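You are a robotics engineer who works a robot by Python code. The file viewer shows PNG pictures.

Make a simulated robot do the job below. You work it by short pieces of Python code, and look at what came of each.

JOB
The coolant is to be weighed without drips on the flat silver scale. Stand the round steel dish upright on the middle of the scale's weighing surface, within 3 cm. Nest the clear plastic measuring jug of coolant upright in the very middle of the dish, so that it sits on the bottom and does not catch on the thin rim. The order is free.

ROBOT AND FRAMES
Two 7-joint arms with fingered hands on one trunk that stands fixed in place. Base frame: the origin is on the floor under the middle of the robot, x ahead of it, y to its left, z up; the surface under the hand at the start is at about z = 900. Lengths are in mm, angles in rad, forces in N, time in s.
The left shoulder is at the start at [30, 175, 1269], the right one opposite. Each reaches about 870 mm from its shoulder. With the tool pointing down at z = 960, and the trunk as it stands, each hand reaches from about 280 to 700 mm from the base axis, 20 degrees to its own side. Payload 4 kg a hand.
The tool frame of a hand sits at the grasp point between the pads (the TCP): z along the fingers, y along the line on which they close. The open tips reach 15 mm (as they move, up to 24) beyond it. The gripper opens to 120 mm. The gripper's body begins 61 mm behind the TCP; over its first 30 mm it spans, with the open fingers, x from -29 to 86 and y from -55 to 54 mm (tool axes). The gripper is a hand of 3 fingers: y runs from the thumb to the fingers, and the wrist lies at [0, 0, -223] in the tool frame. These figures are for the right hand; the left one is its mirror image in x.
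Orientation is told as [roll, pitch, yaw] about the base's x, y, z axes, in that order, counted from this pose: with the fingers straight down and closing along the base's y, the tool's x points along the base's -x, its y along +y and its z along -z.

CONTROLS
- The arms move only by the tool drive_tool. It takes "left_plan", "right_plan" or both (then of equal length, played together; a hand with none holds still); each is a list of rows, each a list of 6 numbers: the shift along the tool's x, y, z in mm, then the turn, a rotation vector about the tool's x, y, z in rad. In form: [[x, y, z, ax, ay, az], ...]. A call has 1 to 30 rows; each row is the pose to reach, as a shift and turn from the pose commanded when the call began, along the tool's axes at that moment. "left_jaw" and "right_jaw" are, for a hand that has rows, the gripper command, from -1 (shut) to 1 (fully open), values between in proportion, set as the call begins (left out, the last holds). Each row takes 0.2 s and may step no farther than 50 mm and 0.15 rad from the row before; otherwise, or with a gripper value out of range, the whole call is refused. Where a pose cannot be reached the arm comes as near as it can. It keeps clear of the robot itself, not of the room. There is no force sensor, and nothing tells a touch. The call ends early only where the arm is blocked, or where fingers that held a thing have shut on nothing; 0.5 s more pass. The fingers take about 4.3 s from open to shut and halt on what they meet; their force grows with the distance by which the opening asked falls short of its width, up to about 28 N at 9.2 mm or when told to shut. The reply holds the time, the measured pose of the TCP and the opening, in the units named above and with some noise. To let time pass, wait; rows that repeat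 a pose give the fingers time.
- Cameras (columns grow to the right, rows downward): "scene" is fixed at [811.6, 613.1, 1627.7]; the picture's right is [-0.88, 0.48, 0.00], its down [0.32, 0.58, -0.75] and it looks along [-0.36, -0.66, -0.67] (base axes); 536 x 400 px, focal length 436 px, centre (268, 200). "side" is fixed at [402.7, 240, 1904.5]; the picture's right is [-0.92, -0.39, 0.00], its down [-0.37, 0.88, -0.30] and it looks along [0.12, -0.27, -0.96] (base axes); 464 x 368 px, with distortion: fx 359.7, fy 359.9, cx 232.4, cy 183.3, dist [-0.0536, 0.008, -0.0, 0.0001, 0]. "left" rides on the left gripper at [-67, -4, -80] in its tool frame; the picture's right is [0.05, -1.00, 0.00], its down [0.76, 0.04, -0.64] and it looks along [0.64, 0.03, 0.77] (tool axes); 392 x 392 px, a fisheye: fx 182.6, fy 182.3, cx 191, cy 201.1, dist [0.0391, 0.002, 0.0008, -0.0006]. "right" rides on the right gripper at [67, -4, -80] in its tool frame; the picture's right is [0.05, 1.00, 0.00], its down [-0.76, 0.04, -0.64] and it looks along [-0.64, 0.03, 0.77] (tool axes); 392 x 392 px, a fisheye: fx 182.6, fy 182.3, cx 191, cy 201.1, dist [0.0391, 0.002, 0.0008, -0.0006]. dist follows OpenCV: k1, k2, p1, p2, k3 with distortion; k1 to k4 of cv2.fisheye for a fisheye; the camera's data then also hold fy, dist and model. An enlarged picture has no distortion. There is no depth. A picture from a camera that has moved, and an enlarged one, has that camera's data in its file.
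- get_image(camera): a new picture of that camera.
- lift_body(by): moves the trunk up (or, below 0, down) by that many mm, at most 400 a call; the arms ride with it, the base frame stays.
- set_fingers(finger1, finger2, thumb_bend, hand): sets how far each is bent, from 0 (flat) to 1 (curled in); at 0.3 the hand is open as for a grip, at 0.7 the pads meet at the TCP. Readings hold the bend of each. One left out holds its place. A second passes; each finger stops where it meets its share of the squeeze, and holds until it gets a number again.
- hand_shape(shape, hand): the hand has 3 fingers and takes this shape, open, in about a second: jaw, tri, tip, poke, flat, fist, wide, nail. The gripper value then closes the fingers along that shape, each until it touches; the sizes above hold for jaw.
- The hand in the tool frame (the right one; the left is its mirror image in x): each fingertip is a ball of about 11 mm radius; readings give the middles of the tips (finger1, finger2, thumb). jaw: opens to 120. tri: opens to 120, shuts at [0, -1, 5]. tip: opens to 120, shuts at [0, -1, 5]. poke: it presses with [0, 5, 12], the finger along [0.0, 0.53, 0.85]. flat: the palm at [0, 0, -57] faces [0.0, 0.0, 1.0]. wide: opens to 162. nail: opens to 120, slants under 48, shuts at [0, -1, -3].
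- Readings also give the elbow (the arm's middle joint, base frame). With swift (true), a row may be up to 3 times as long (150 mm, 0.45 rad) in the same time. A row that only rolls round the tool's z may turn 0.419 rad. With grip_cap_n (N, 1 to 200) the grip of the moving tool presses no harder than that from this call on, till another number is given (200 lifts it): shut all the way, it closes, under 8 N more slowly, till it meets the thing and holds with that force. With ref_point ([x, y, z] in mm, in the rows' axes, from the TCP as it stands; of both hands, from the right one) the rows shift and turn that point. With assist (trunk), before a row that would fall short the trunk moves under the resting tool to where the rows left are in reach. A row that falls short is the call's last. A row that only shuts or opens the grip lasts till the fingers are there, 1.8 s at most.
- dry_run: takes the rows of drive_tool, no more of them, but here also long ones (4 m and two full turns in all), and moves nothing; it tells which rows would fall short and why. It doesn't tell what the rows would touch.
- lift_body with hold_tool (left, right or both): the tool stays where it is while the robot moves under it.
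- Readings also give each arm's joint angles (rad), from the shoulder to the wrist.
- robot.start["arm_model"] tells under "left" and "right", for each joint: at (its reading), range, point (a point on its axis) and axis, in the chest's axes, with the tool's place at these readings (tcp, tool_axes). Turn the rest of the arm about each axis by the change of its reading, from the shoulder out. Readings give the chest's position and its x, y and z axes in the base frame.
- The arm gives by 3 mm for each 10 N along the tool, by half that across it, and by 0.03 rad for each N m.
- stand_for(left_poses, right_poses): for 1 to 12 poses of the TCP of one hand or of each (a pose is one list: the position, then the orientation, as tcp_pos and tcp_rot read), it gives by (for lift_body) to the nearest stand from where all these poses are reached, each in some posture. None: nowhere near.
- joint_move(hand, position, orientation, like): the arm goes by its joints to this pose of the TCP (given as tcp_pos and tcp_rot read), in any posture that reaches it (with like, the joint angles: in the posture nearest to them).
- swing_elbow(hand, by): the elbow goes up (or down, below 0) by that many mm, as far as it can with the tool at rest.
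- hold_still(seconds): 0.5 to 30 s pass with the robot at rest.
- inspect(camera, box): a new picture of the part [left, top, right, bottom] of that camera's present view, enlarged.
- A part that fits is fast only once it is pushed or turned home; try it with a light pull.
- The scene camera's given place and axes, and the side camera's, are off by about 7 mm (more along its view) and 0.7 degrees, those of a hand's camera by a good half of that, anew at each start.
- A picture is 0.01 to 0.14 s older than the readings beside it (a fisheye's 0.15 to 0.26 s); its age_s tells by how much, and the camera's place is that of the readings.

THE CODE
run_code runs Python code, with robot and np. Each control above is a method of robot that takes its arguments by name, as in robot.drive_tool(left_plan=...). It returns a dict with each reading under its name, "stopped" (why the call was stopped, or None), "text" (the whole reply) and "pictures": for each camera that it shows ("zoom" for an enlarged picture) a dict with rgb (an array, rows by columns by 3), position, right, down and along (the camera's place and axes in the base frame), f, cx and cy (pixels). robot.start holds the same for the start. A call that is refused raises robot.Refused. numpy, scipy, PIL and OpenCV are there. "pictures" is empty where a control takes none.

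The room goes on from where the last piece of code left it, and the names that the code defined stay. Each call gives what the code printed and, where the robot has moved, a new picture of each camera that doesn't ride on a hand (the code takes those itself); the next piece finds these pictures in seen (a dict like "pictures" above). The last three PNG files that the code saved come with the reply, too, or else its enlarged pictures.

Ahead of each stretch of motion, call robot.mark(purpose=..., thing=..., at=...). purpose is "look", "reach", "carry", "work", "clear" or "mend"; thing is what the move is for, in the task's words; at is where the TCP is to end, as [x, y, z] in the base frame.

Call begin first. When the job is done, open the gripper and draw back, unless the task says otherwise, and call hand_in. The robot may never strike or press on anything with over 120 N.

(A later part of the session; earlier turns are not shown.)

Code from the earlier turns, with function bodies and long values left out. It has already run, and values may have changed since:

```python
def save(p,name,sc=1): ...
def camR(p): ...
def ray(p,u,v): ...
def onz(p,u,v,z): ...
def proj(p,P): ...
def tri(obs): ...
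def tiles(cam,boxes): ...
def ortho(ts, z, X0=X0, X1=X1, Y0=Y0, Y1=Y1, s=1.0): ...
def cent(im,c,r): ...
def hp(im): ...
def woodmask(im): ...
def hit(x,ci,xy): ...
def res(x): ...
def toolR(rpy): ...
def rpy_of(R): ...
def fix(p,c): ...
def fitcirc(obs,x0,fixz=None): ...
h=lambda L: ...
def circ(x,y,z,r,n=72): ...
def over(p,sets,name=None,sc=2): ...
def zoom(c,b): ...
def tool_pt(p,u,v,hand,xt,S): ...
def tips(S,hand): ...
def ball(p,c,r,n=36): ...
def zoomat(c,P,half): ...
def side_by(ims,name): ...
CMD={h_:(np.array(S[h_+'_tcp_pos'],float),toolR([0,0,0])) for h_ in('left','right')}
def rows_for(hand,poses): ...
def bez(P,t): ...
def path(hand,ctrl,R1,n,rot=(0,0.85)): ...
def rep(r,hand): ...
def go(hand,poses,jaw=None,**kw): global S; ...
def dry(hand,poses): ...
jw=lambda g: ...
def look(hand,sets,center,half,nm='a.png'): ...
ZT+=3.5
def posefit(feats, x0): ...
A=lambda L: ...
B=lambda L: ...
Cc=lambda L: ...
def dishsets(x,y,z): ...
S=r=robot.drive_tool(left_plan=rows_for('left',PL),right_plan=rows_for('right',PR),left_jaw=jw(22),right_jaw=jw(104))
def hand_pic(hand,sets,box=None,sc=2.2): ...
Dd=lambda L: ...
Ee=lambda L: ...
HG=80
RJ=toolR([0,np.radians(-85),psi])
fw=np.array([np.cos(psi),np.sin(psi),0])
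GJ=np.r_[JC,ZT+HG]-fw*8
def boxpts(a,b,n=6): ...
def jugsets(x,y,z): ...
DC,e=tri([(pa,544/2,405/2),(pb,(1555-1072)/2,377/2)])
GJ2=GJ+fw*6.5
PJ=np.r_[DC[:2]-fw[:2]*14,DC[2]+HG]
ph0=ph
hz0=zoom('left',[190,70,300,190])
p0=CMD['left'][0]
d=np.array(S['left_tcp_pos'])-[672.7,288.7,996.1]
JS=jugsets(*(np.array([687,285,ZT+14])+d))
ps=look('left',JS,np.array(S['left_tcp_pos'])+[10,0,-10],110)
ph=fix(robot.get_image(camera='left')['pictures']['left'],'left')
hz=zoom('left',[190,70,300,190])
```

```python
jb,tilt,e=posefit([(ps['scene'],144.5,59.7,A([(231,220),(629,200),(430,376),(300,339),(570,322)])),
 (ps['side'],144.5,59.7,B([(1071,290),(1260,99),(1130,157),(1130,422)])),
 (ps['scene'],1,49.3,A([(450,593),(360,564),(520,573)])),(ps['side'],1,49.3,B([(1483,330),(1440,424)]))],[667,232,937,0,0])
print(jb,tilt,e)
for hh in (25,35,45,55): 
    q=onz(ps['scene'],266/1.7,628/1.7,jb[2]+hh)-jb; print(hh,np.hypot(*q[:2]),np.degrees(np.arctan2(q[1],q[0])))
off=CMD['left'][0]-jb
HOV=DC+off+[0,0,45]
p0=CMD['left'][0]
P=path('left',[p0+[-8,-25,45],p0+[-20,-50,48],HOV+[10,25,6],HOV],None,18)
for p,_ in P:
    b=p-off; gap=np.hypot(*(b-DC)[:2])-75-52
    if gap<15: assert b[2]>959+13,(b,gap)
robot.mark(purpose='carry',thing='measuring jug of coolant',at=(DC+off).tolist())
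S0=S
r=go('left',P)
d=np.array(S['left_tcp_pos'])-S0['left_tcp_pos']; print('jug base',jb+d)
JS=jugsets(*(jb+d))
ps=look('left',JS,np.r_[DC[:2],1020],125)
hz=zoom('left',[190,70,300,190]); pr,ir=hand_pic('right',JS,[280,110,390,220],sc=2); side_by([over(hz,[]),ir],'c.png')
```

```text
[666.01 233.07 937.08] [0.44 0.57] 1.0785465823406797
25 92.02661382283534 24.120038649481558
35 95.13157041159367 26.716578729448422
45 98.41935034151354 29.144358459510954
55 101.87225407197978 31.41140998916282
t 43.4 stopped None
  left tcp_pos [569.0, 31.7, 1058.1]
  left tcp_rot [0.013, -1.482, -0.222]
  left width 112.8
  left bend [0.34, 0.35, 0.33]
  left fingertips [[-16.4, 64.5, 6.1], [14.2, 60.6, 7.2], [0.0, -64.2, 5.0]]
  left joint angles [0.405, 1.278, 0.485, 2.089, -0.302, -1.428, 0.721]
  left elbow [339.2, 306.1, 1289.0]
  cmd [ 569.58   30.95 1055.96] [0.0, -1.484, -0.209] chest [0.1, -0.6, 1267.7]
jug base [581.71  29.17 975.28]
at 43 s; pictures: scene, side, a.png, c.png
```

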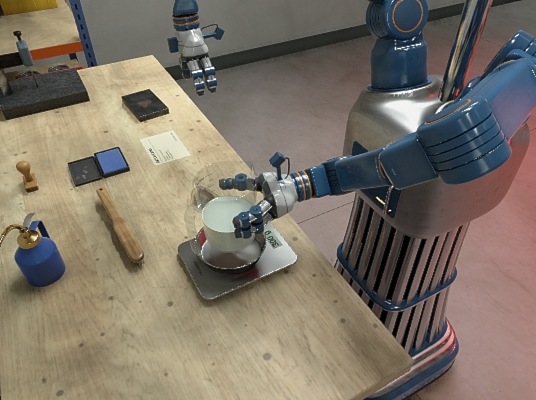

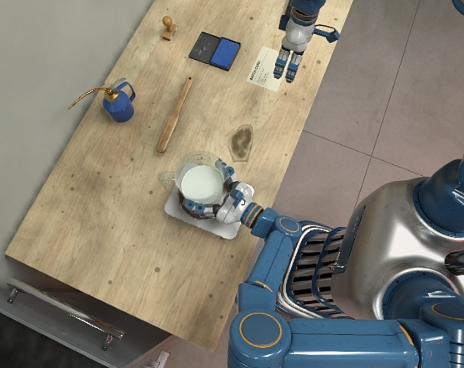

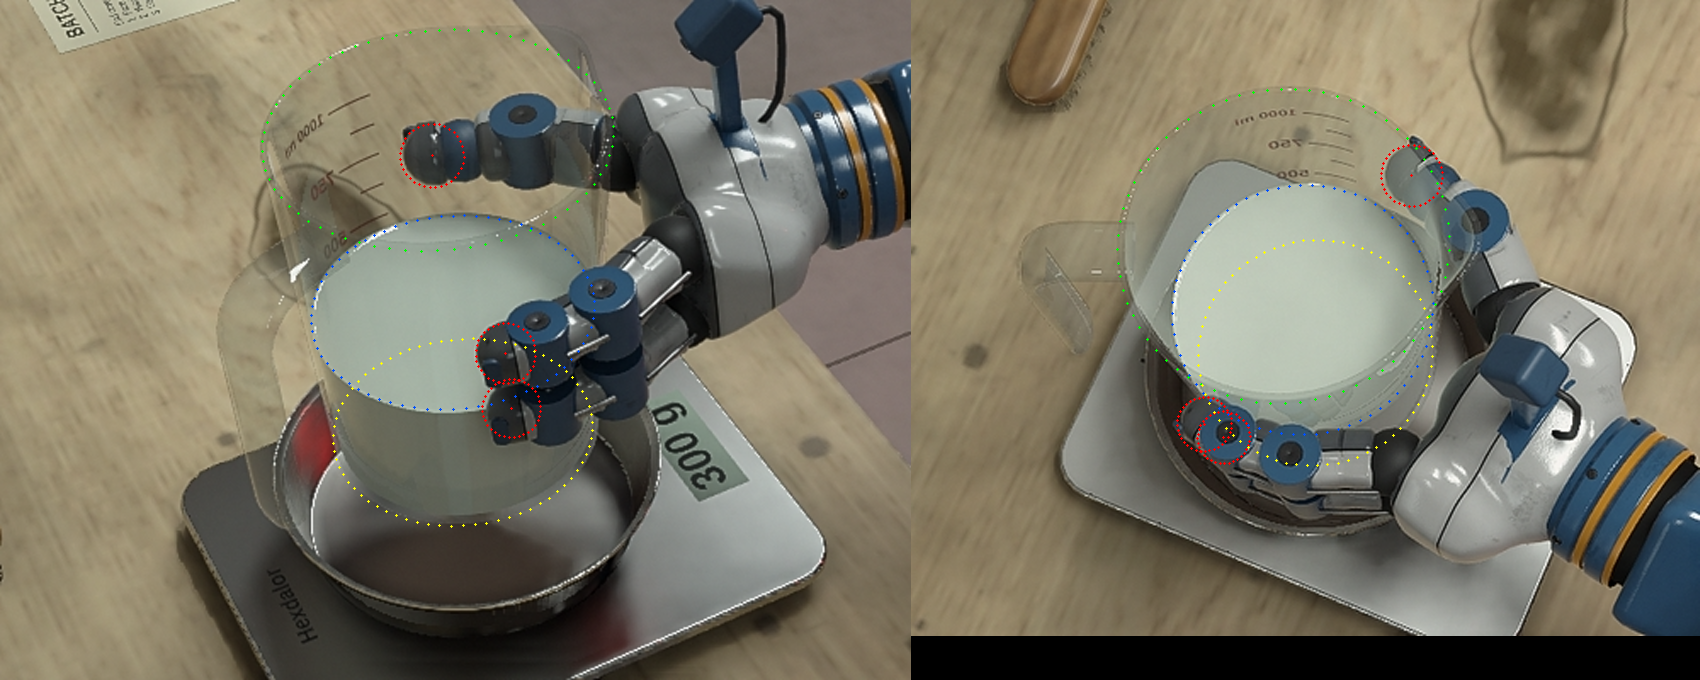

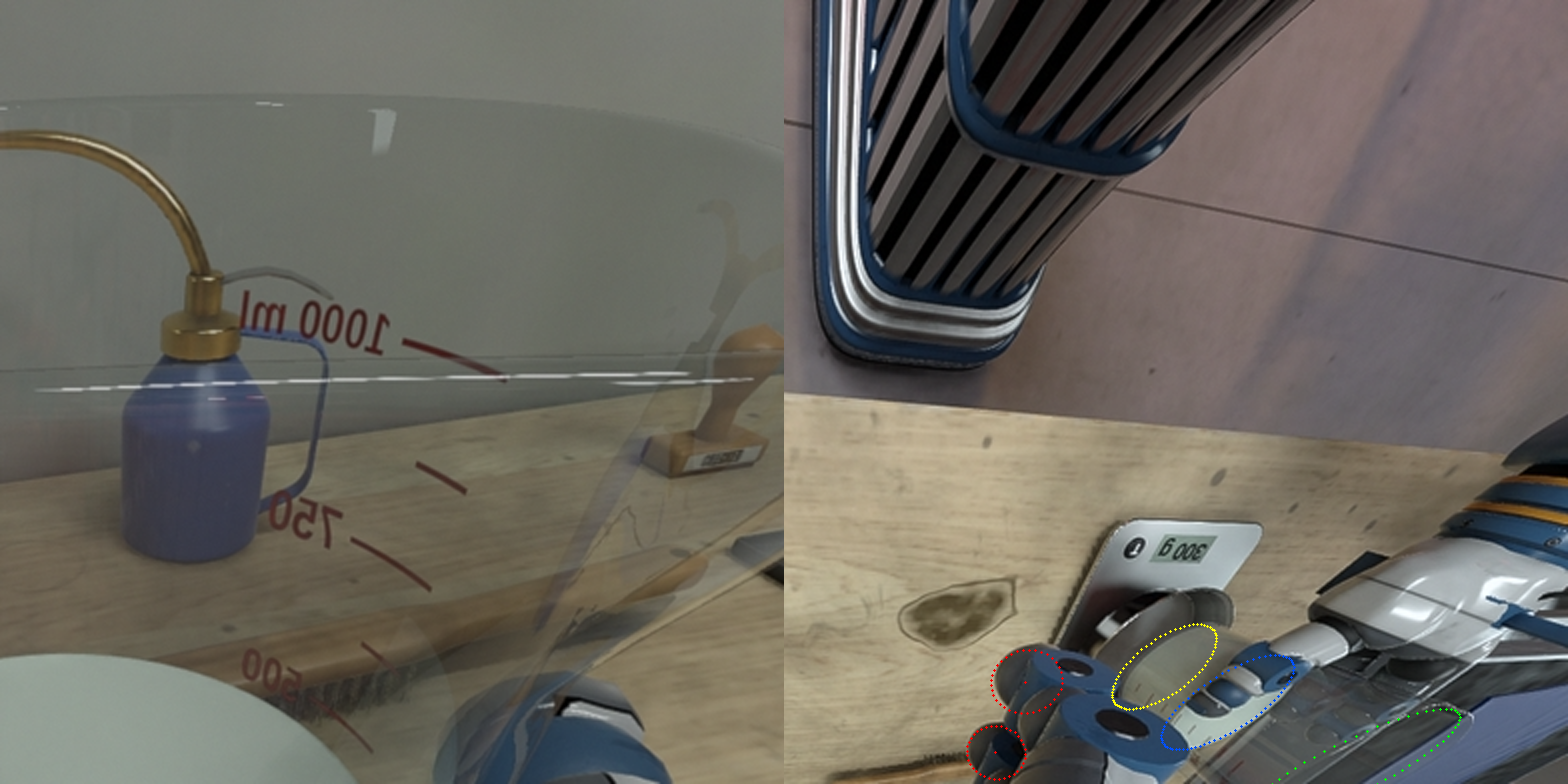

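```python
jb,tilt,e=posefit([(ps['scene'],144.5,59.7,A([(261,143),(614,125),(440,246),(450,26),(330,57),(330,229)])),
 (ps['side'],144.5,59.7,B([(1118,245),(1290,86),(1170,136),(1270,401),(1170,357)])),
 (ps['scene'],63,51.4,A([(450,213),(460,413),(313,315)])),(ps['side'],63,51.4,B([(1173,305),(1310,183)])),
 (ps['scene'],1,49.3,A([(465,525),(380,501),(550,502)]))],[581,29,975,0,0])
print(jb,tilt,e, 'dish',DC)
dl=DC-jb; assert np.hypot(*dl[:2])<5 and -50<dl[2]<-42
END=CMD['left'][0]+dl+[0,0,-0.5]
robot.mark(purpose='carry',thing='measuring jug of coolant',at=END.tolist())
r=go('left',path('left',[END+[0,0,25],END],None,9))
JS=jugsets(*DC); DS=dishsets(DC[0],DC[1],DC[2]-11.6)
ps=look('left',JS+DS[:1],np.r_[DC[:2]-[15,0],985],125)
```

```text
[580.54  29.92 976.06] [0.61 0.4 ] 2.3423626281723893 dish [580.86  29.41 929.46]
t 45.6 stopped None
  left tcp_pos [569.8, 30.7, 1013.8]
  left tcp_rot [-0.083, -1.489, -0.129]
  left width 112.5
  left bend [0.34, 0.35, 0.33]
  left fingertips [[-16.4, 64.5, 6.1], [14.5, 61.9, 7.2], [0.0, -64.2, 5.0]]
  left joint angles [0.408, 1.396, 0.429, 1.983, -0.386, -1.44, 0.754]
  left elbow [340.4, 293.8, 1251.0]
  cmd [ 569.9    30.44 1008.87] [0.0, -1.484, -0.209] chest [0.2, 0.6, 1268.2]
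at 46 s; pictures: scene, side, a.png
```

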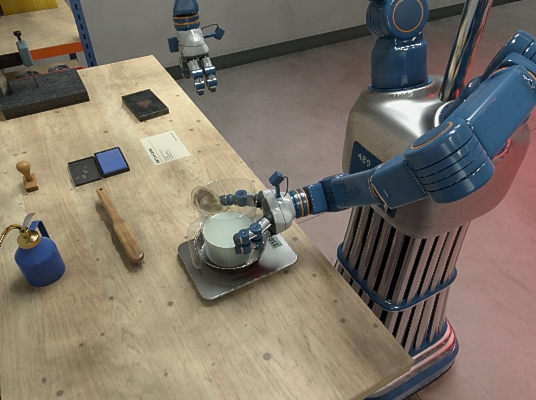

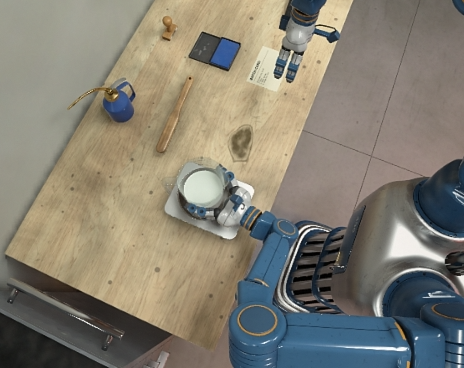

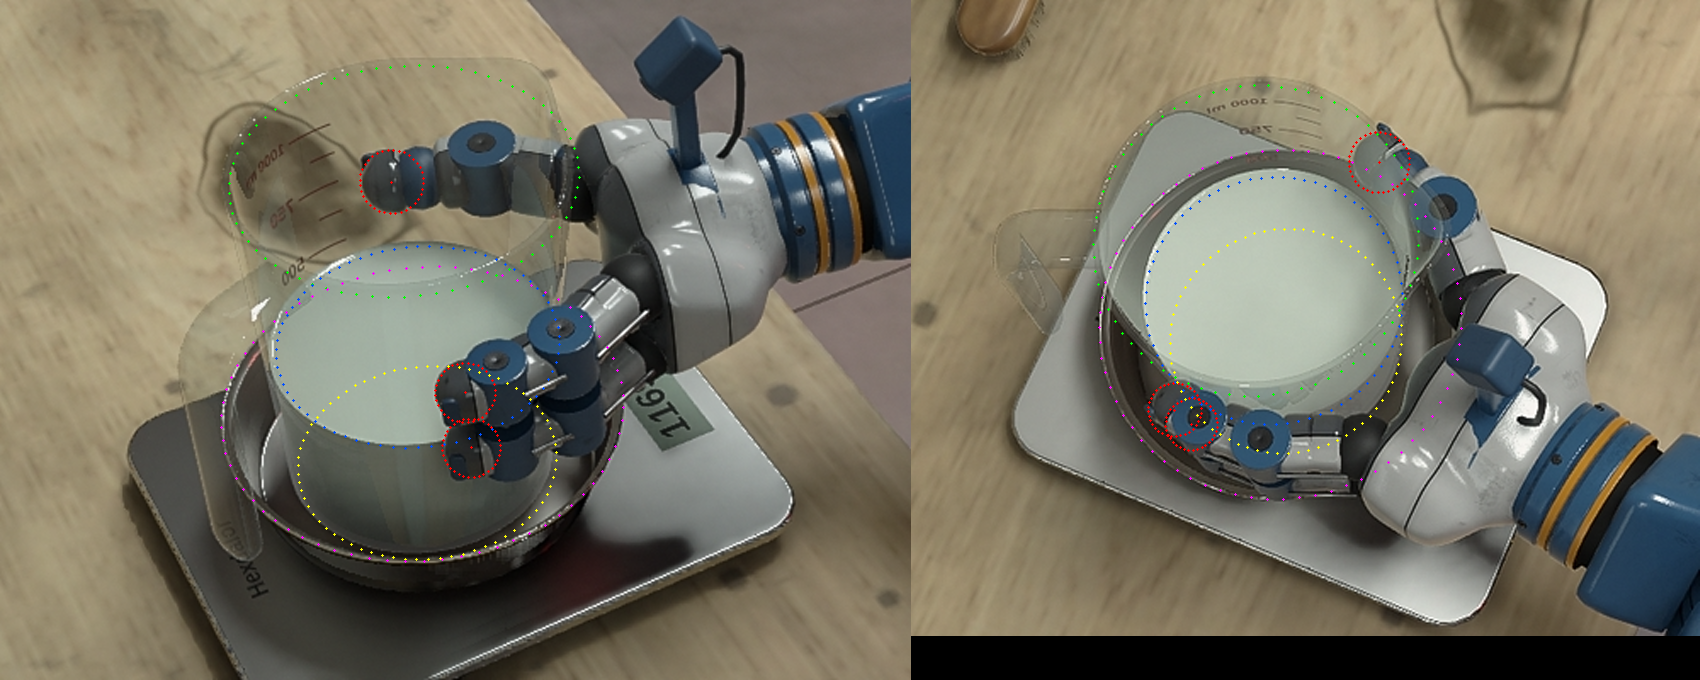

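```python
pa=zoomat('scene',np.r_[DC[:2]+[10,0],990.],110); pb=zoomat('side',np.r_[DC[:2]+[10,0],990.],100)
over(pa,[],'a.png',2.5); over(pb,[],'b.png',2.5)
pr,ir=hand_pic('right',JS+DS[:1],[310,135,375,200],sc=2.5); side_by([ir],'c.png')
```

```text
at 46 s; pictures: a.png, b.png, c.png
```

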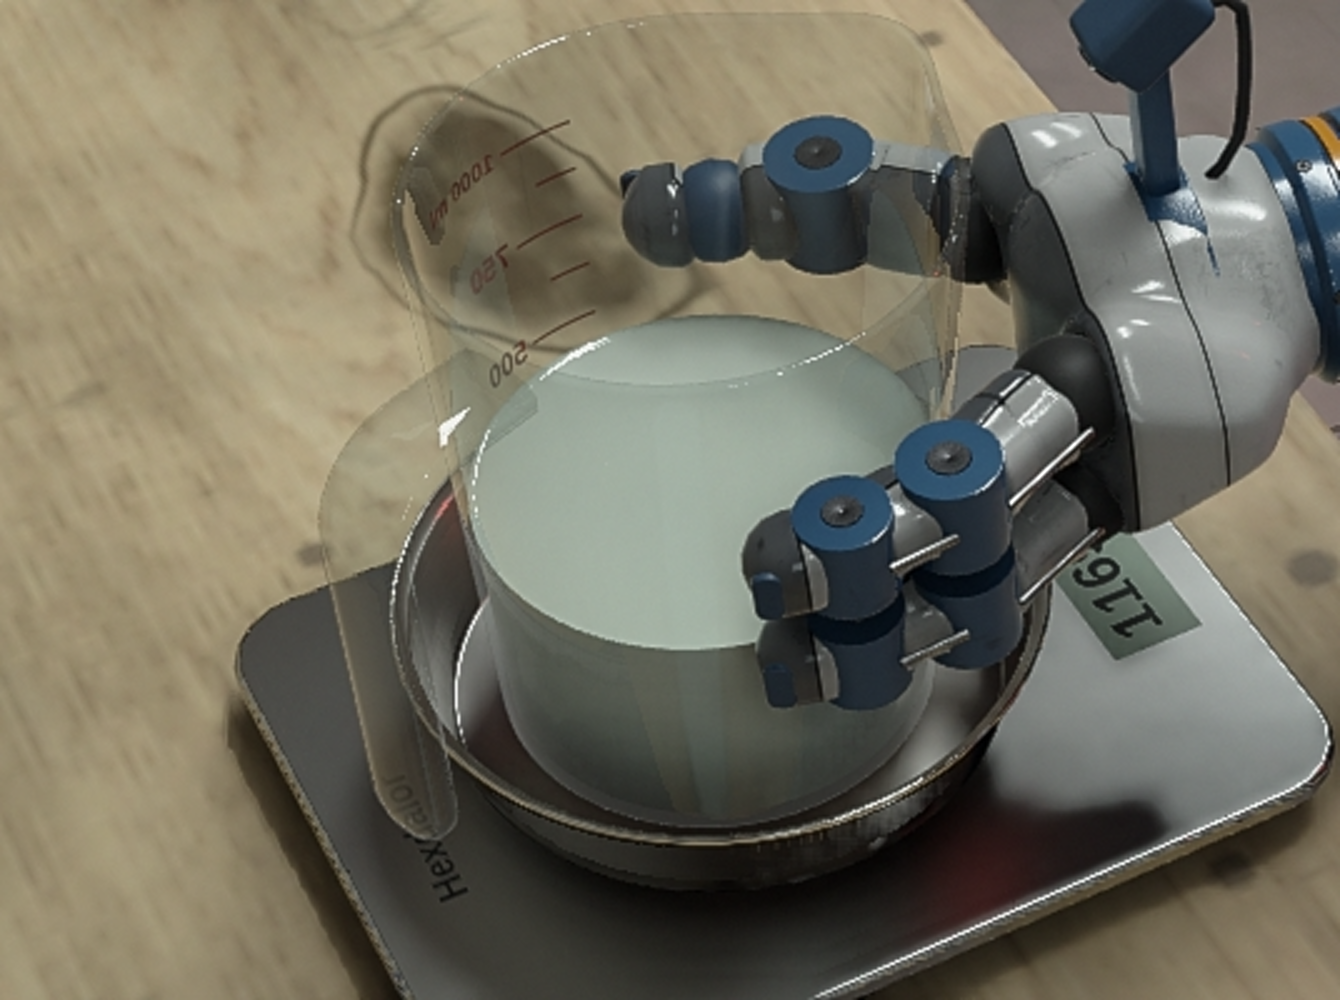

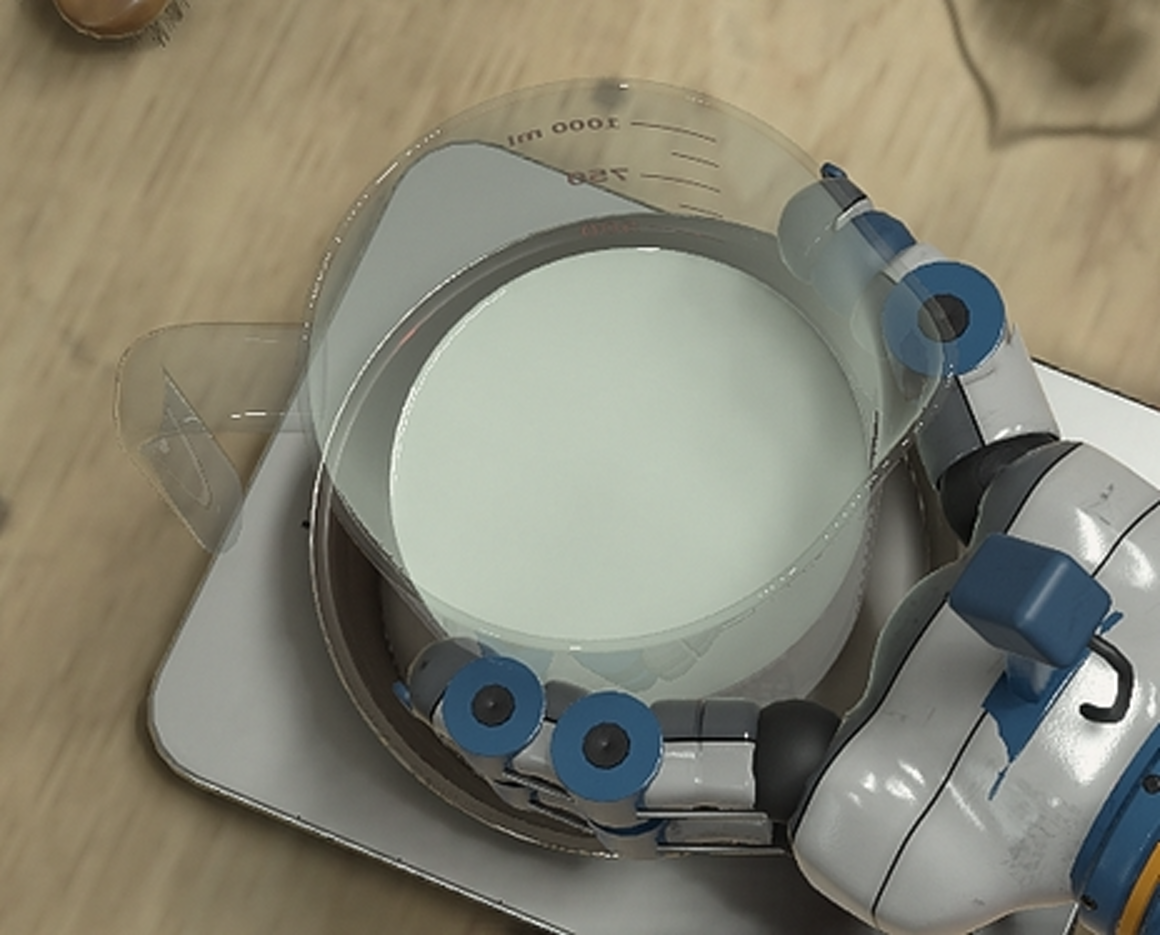

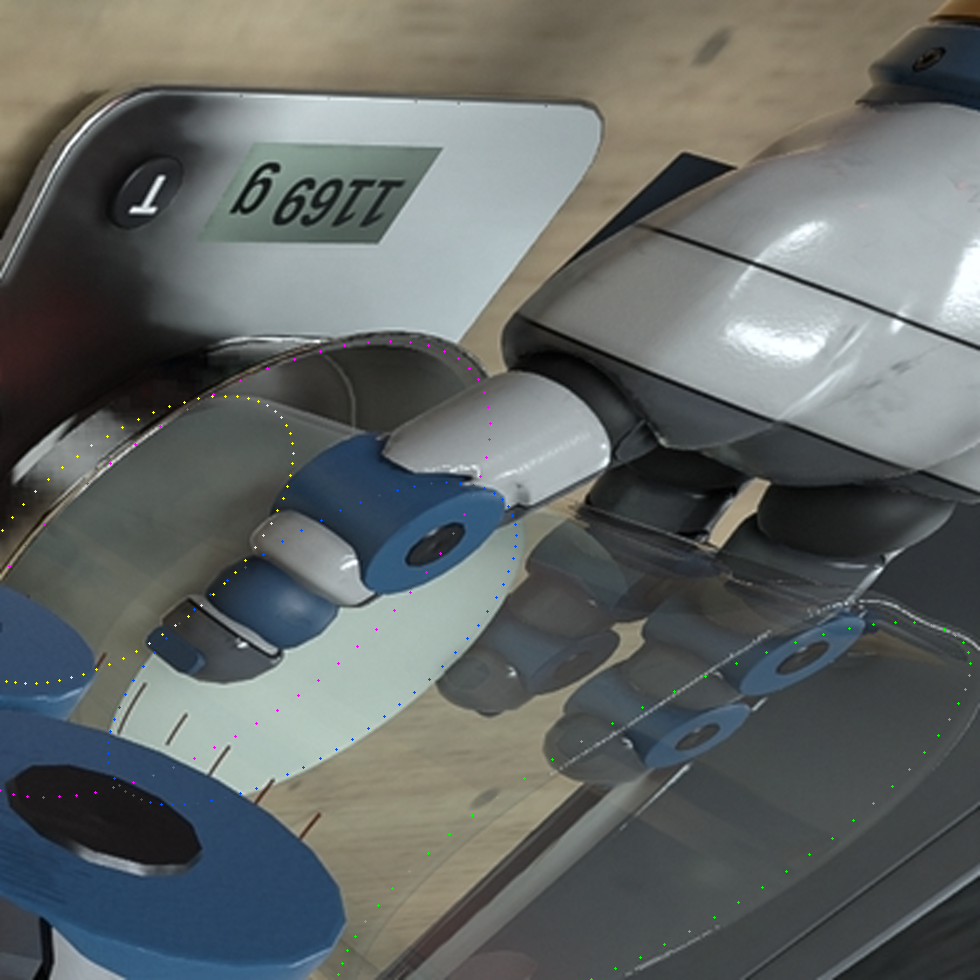

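```python
jf=[(pa,144.5,59.7,Cc([(392,215),(680,388),(700,13),(520,52),(500,353),(860,340),(968,180)])),
 (pb,144.5,59.7,Cc([(302,360),(600,77),(400,157),(575,652),(760,601),(400,575)])),
 (pa,63,51.4,Cc([(710,315),(700,650),(472,490),(560,615)])),(pb,63,51.4,Cc([(390,490),(640,247),(480,309),(820,333)])),
 (pr,63,51.4,Cc([(524,550),(400,702),(300,771),(113,720)])),
 (pr,144.5,59.7,Cc([(700,942),(600,738),(450,852)]))]
print('jug',posefit(jf,[581,29,931,0,0]))
print('dish',fitcirc([(pa,Cc([(390,610),(700,846),(500,793),(900,805),(1020,689)])),(pb,Cc([(309,540),(400,760),(640,212),(400,322),(570,853)]))],[581,29,959,75]))
```

```text
jug (array([581.72,  27.47, 931.71]), array([ 0.34, -0.03]), np.float64(1.9600302780723715))
dish (array([580.81,  29.  , 957.54,  75.19]), np.float64(1.2065132871455546))
at 46 s; pictures: none, as the robot has not moved
```

```python
p0=CMD['left'][0]
OUT=p0-fw*115+[0,25,45]
dry('left',[(p0-fw*60+[0,0,8],RJ),(OUT,RJ)])
robot.mark(purpose='clear',thing='measuring jug of coolant',at=OUT.tolist())
r=go('left',[(p0-fw*b+[0,0,u],RJ) for b,u in [(0.1,.8),(.5,1.5),(1.2,2),(2.2,2.3)]],jaw=1)
ft=np.array(r['left_fingertips'])
if ft[:2,1].min()-ft[2,1]>137:
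    r=go('left',path('left',[p0-fw*60+[0,0,6],p0-fw*100+[0,0,10],OUT],None,10))
ps=look('left',JS+DS[:1],np.r_[DC[:2]-[15,0],985],130)
```

```text
every row is in reach
left fingertips at the last pose, as now bent (base frame): [[477.0, 142.0, 1071.0], [475.0, 140.0, 1041.0], [448.0, 17.0, 1055.0]]
t 47.5 stopped None
  left tcp_pos [567.7, 32.3, 1011.8]
  left tcp_rot [0.002, -1.487, -0.211]
  left width 118.3
  left bend [0.32, 0.33, 0.31]
  left fingertips [[-16.3, 66.4, 5.8], [14.7, 64.1, 7.6], [-0.4, -67.3, 4.7]]
  left joint angles [0.408, 1.395, 0.426, 1.991, -0.384, -1.443, 0.747]
  left elbow [343.0, 296.9, 1250.3]
  cmd [ 567.75   30.89 1011.17] [0.0, -1.484, -0.209] chest [0.6, 0.7, 1268.1]
at 48 s; pictures: scene, side, a.png
```

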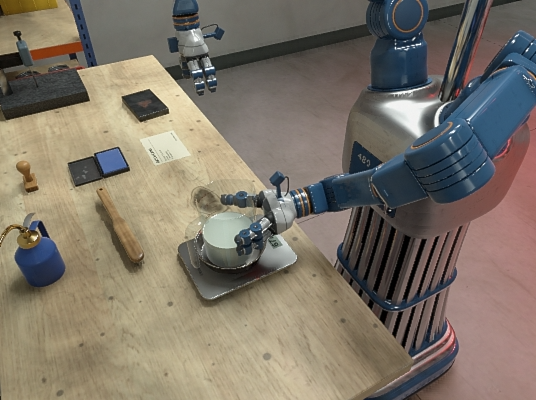

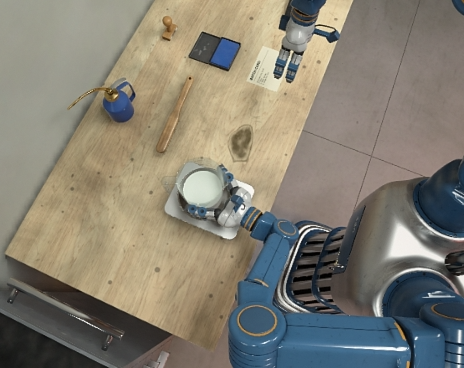

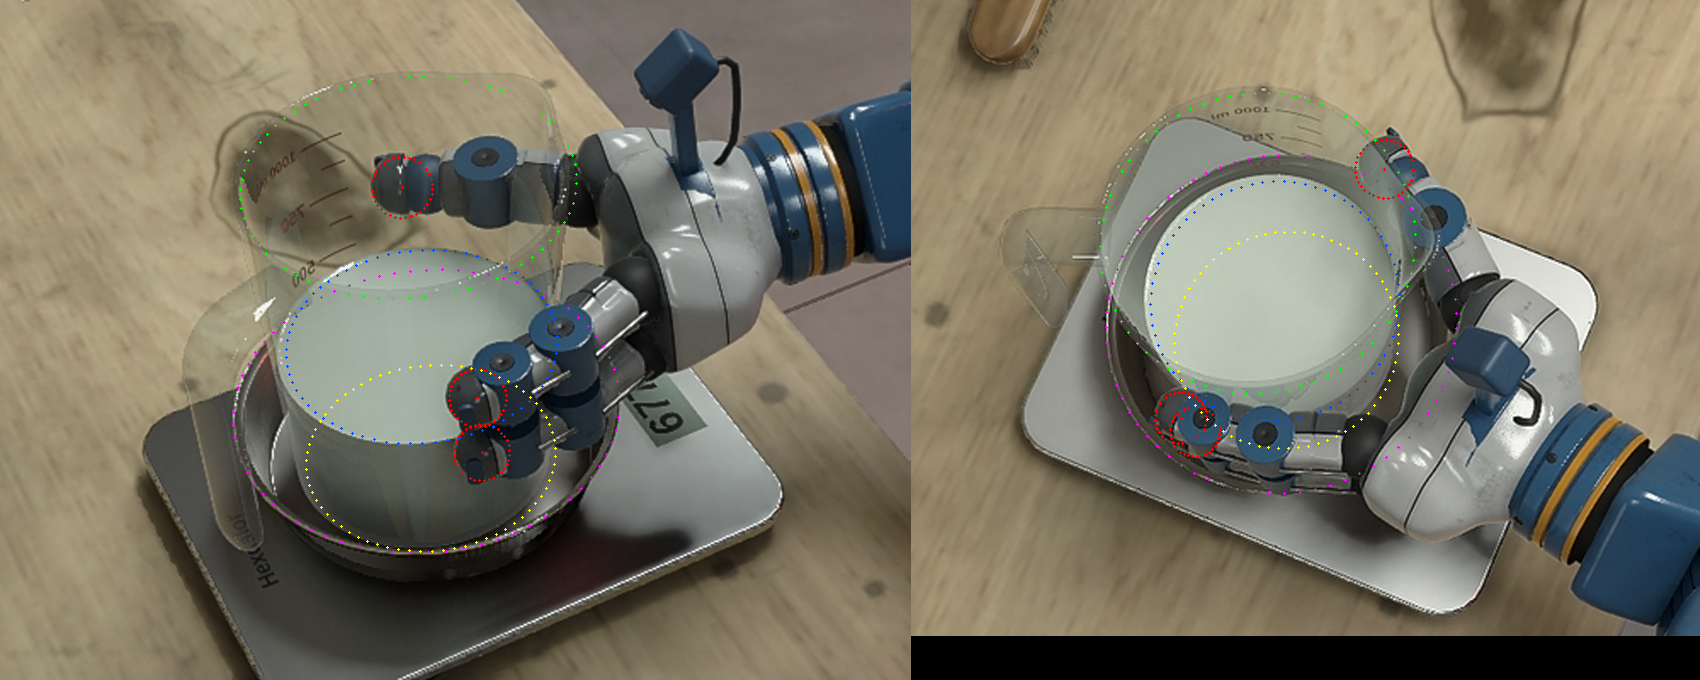

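```python
pa2=zoomat('scene',np.r_[DC[:2]+[10,0],990.],110); pb2=zoomat('side',np.r_[DC[:2]+[10,0],990.],100)
over(pa2,[],'a.png',2.5); over(pb2,[],'b.png',2.5)
pr,ir=hand_pic('right',[],[310,135,375,200],sc=2.5); side_by([ir],'c.png')
```

```text
at 48 s; pictures: a.png, b.png, c.png
```

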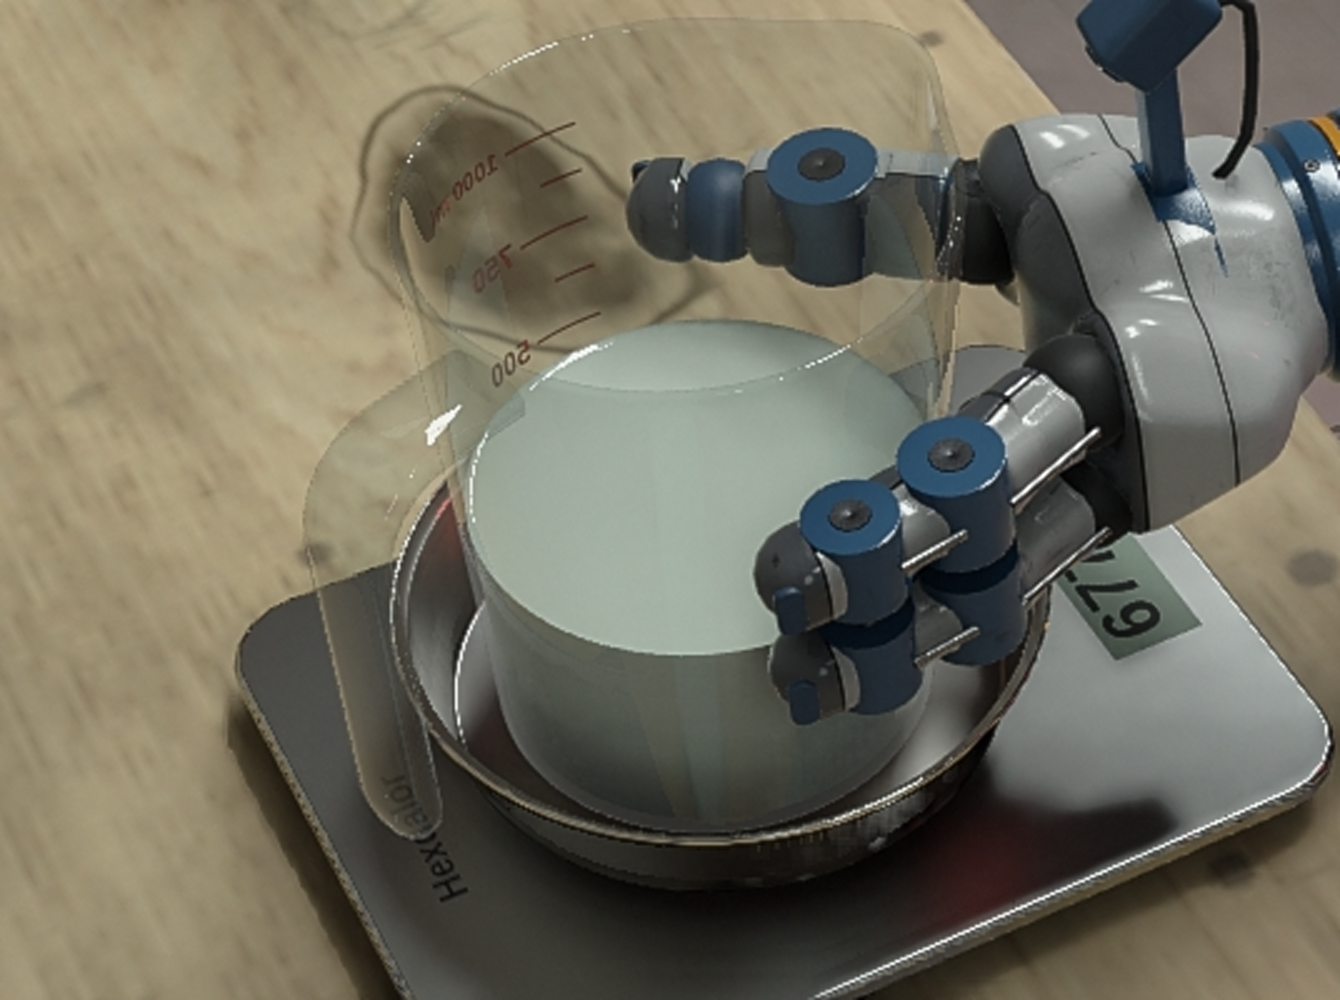

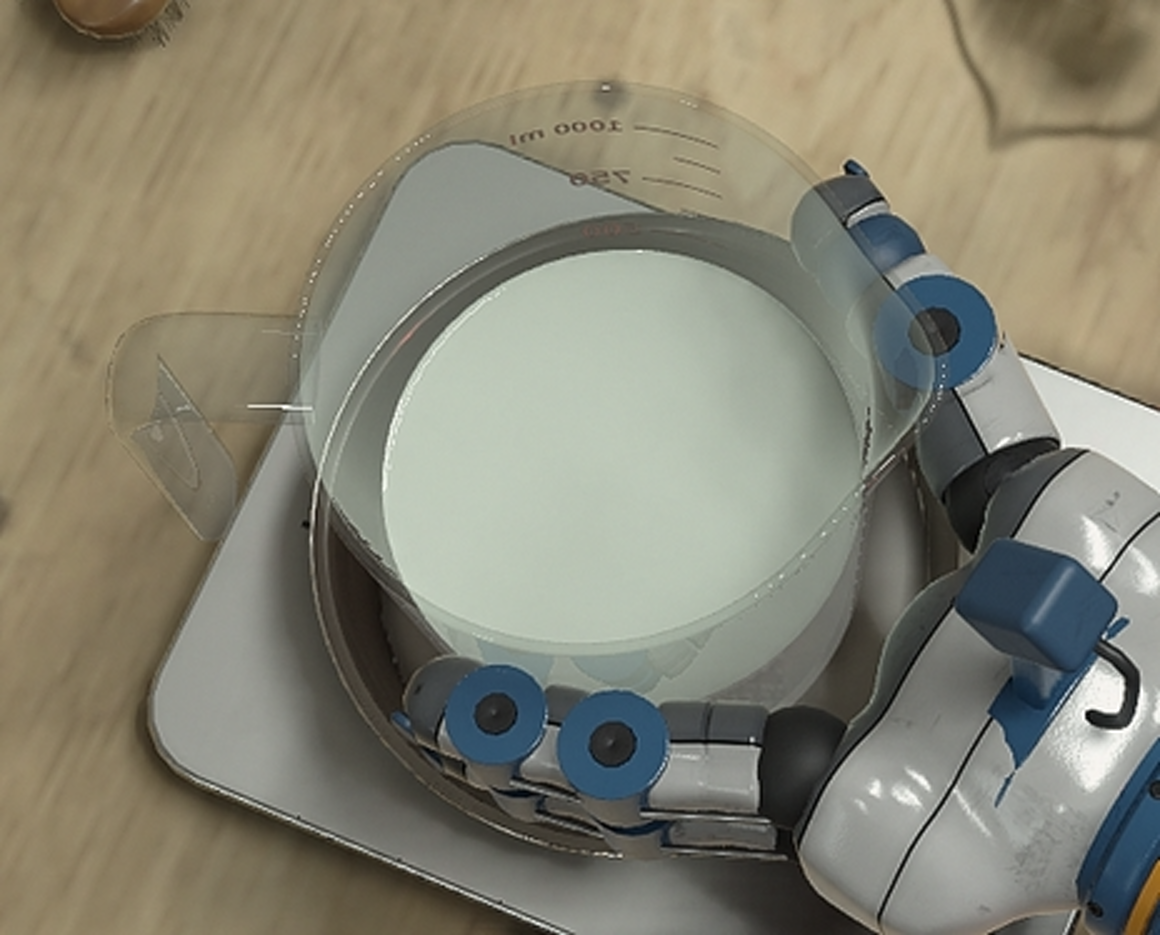

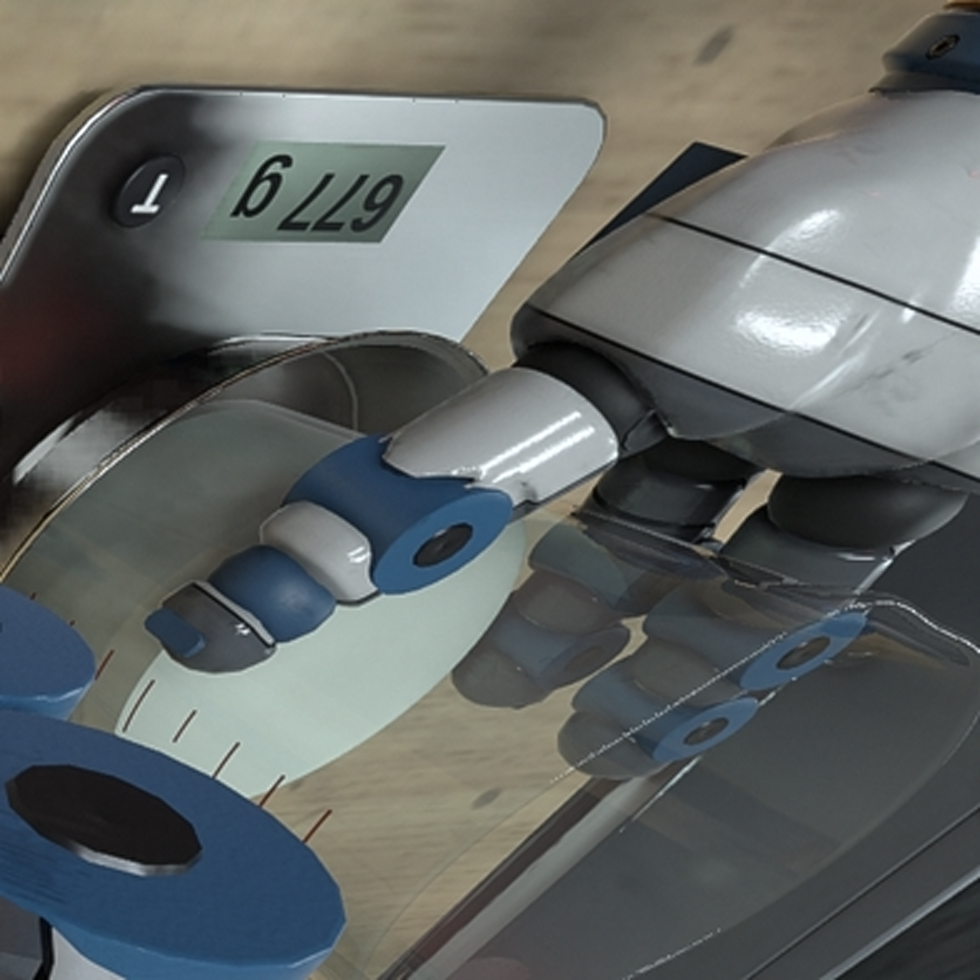

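```python
robot.mark(purpose='clear',thing='measuring jug of coolant',at=OUT.tolist())
S=r=robot.hand_shape(shape='wide',hand='left'); rep(r,'left')
ft=np.array(r['left_fingertips'])
if ft[:2,1].min()-ft[2,1]>150:
    r=go('left',path('left',[p0-fw*60+[0,0,6],p0-fw*100+[0,0,10],OUT],None,9))
pa3=zoomat('scene',np.r_[DC[:2]+[10,0],990.],110); pb3=zoomat('side',np.r_[DC[:2]+[-5,0],970.],115)
over(pa3,[],'a.png',2.5); over(pb3,[],'b.png',2.5)
pr,ir=hand_pic('right',[],[310,135,375,200],sc=2.5); side_by([ir],'c.png')
```

```text
t 48.4 stopped None
  left tcp_pos [566.7, 31.5, 1013.8]
  left tcp_rot [0.013, -1.487, -0.223]
  left width 158.8
  left bend [0.0, 0.0, 0.0]
  left fingertips [[-15.6, 88.4, -7.1], [15.3, 89.5, -9.3], [-0.3, -90.9, -12.0]]
  left joint angles [0.408, 1.393, 0.426, 1.993, -0.384, -1.445, 0.747]
  left elbow [342.4, 297.1, 1249.8]
  cmd [ 567.75   30.89 1011.17] [0.0, -1.484, -0.209] chest [0.4, 0.5, 1268.1]
t 50.6 stopped None
  left tcp_pos [456.3, 79.4, 1055.6]
  left tcp_rot [0.009, -1.484, -0.221]
  left width 158.8
  left bend [0.0, 0.0, 0.0]
  left fingertips [[-15.8, 86.6, -6.6], [15.1, 91.5, -9.9], [-0.3, -90.9, -12.0]]
  left joint angles [0.532, 1.262, 0.347, 2.442, -0.499, -1.719, 0.672]
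  left elbow [320.7, 346.3, 1277.3]
  cmd [ 457.42   79.34 1053.87] [0.0, -1.484, -0.209] chest [0.3, 0.5, 1268.1]
at 51 s; pictures: scene, side, a.png, b.png, c.png
```

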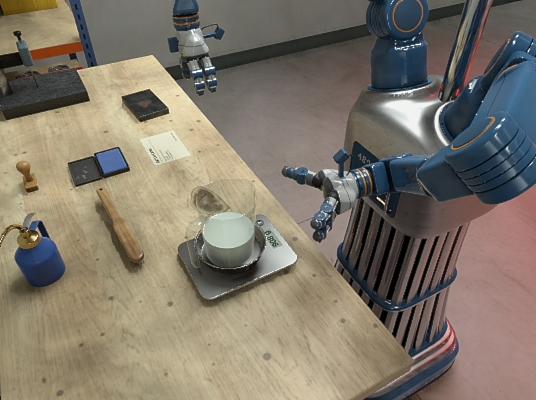

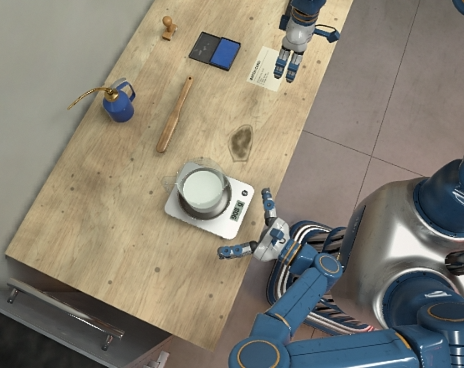

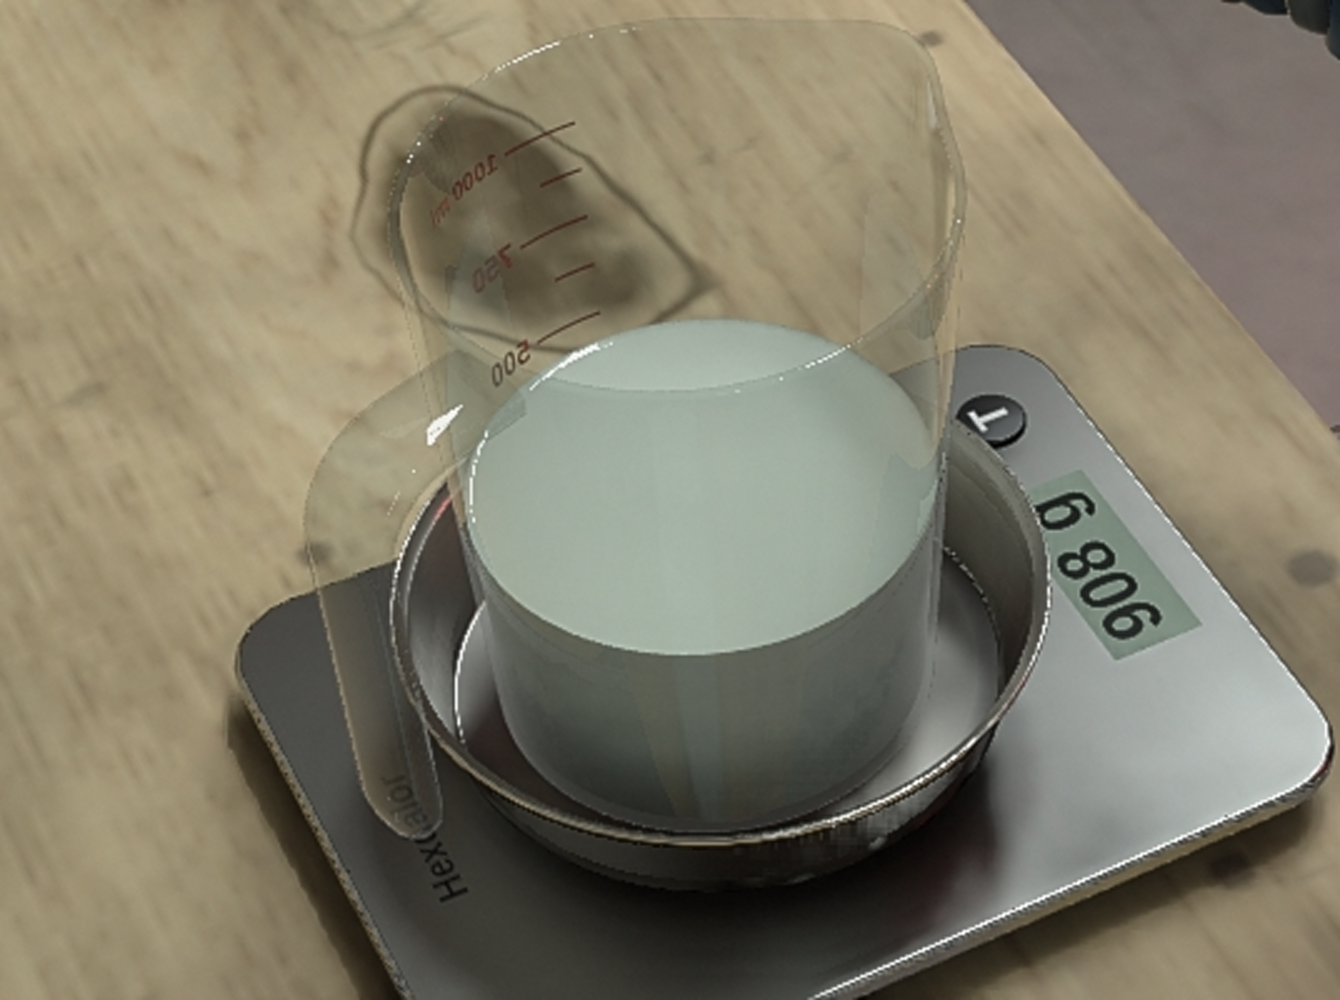

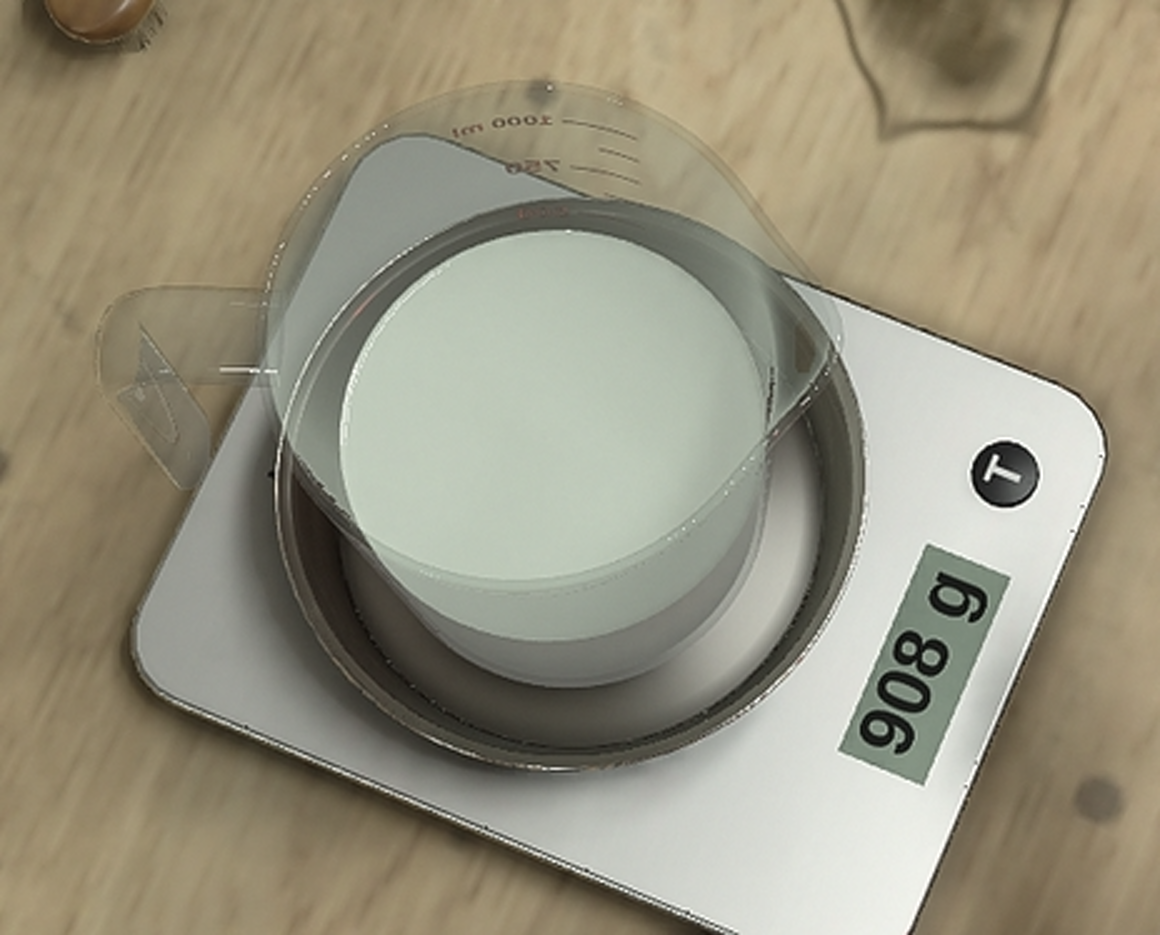

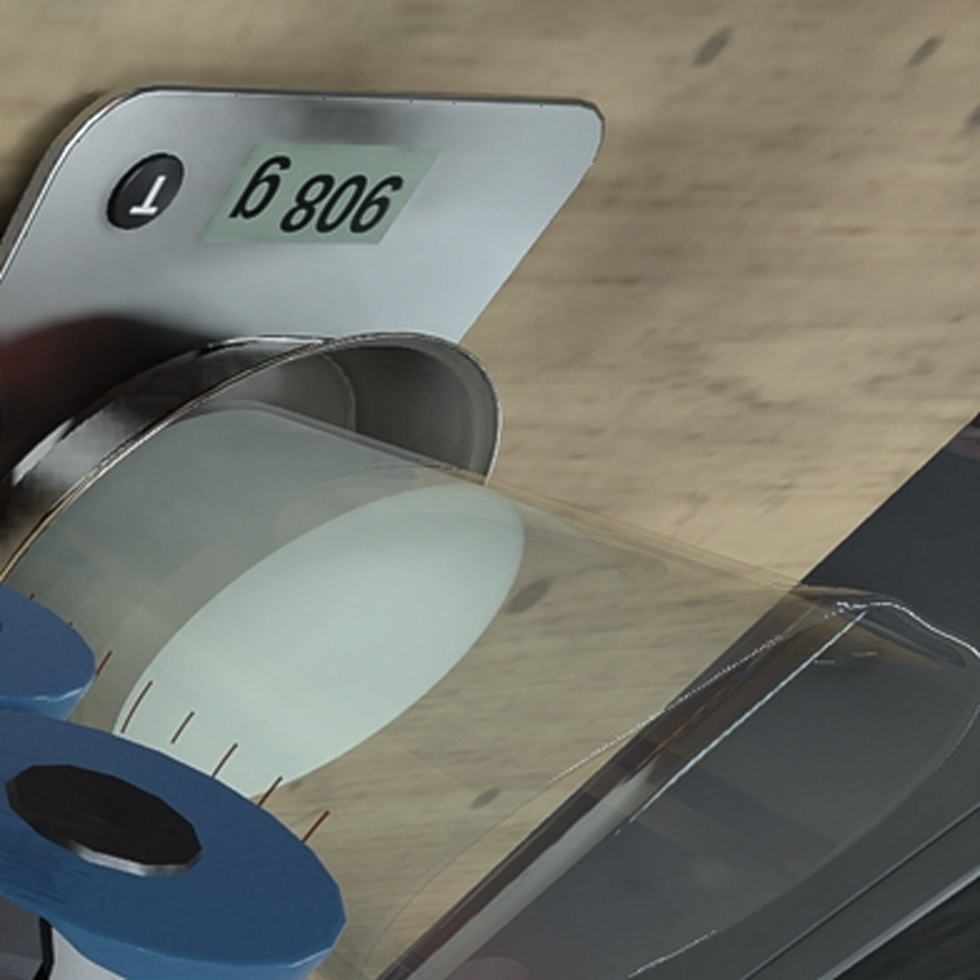

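```python
jf=[(pa3,144.5,59.7,Cc([(389,215),(680,392),(700,17),(967,195),(860,343)])),
 (pb3,144.5,59.7,Cc([(265,330),(540,79),(360,143),(520,596),(700,527)])),
 (pa3,63,51.4,Cc([(710,319),(700,655),(469,490),(934,490)])),(pb3,63,51.4,Cc([(341,440),(560,230),(550,641),(770,430)])),
 (pr,63,51.4,Cc([(524,540),(400,703),(113,725),(460,485)]))]
jb,tl,e=posefit(jf,[581,29,931,0,0]); print('jug',jb,tl,e)
dd,e=fitcirc([(pa3,Cc([(390,610),(700,846),(500,793),(900,805),(1052,590)])),(pb3,Cc([(274,480),(869,480),(570,772),(580,197)]))],[581,29,959,75]); print('dish',dd,e)
print('jug-dish',np.hypot(*(jb-dd[:3])[:2]),'dish-scale top centre',np.hypot(*(dd[:2]-[569.5,30.4])))
side_by([over(robot.start['pictures']['scene'],[],sc=1.6),over(seen['scene'],[],sc=1.6)],'a.png')
```

```text
jug [582.49  28.46 931.05] [ 0.41 -0.12] 1.8080886552237299
dish [580.91  29.4  957.9   75.18] 1.073563535061055
jug-dish 1.8474506184410582 dish-scale top centre 11.449967315984892
at 51 s; pictures: a.png
```

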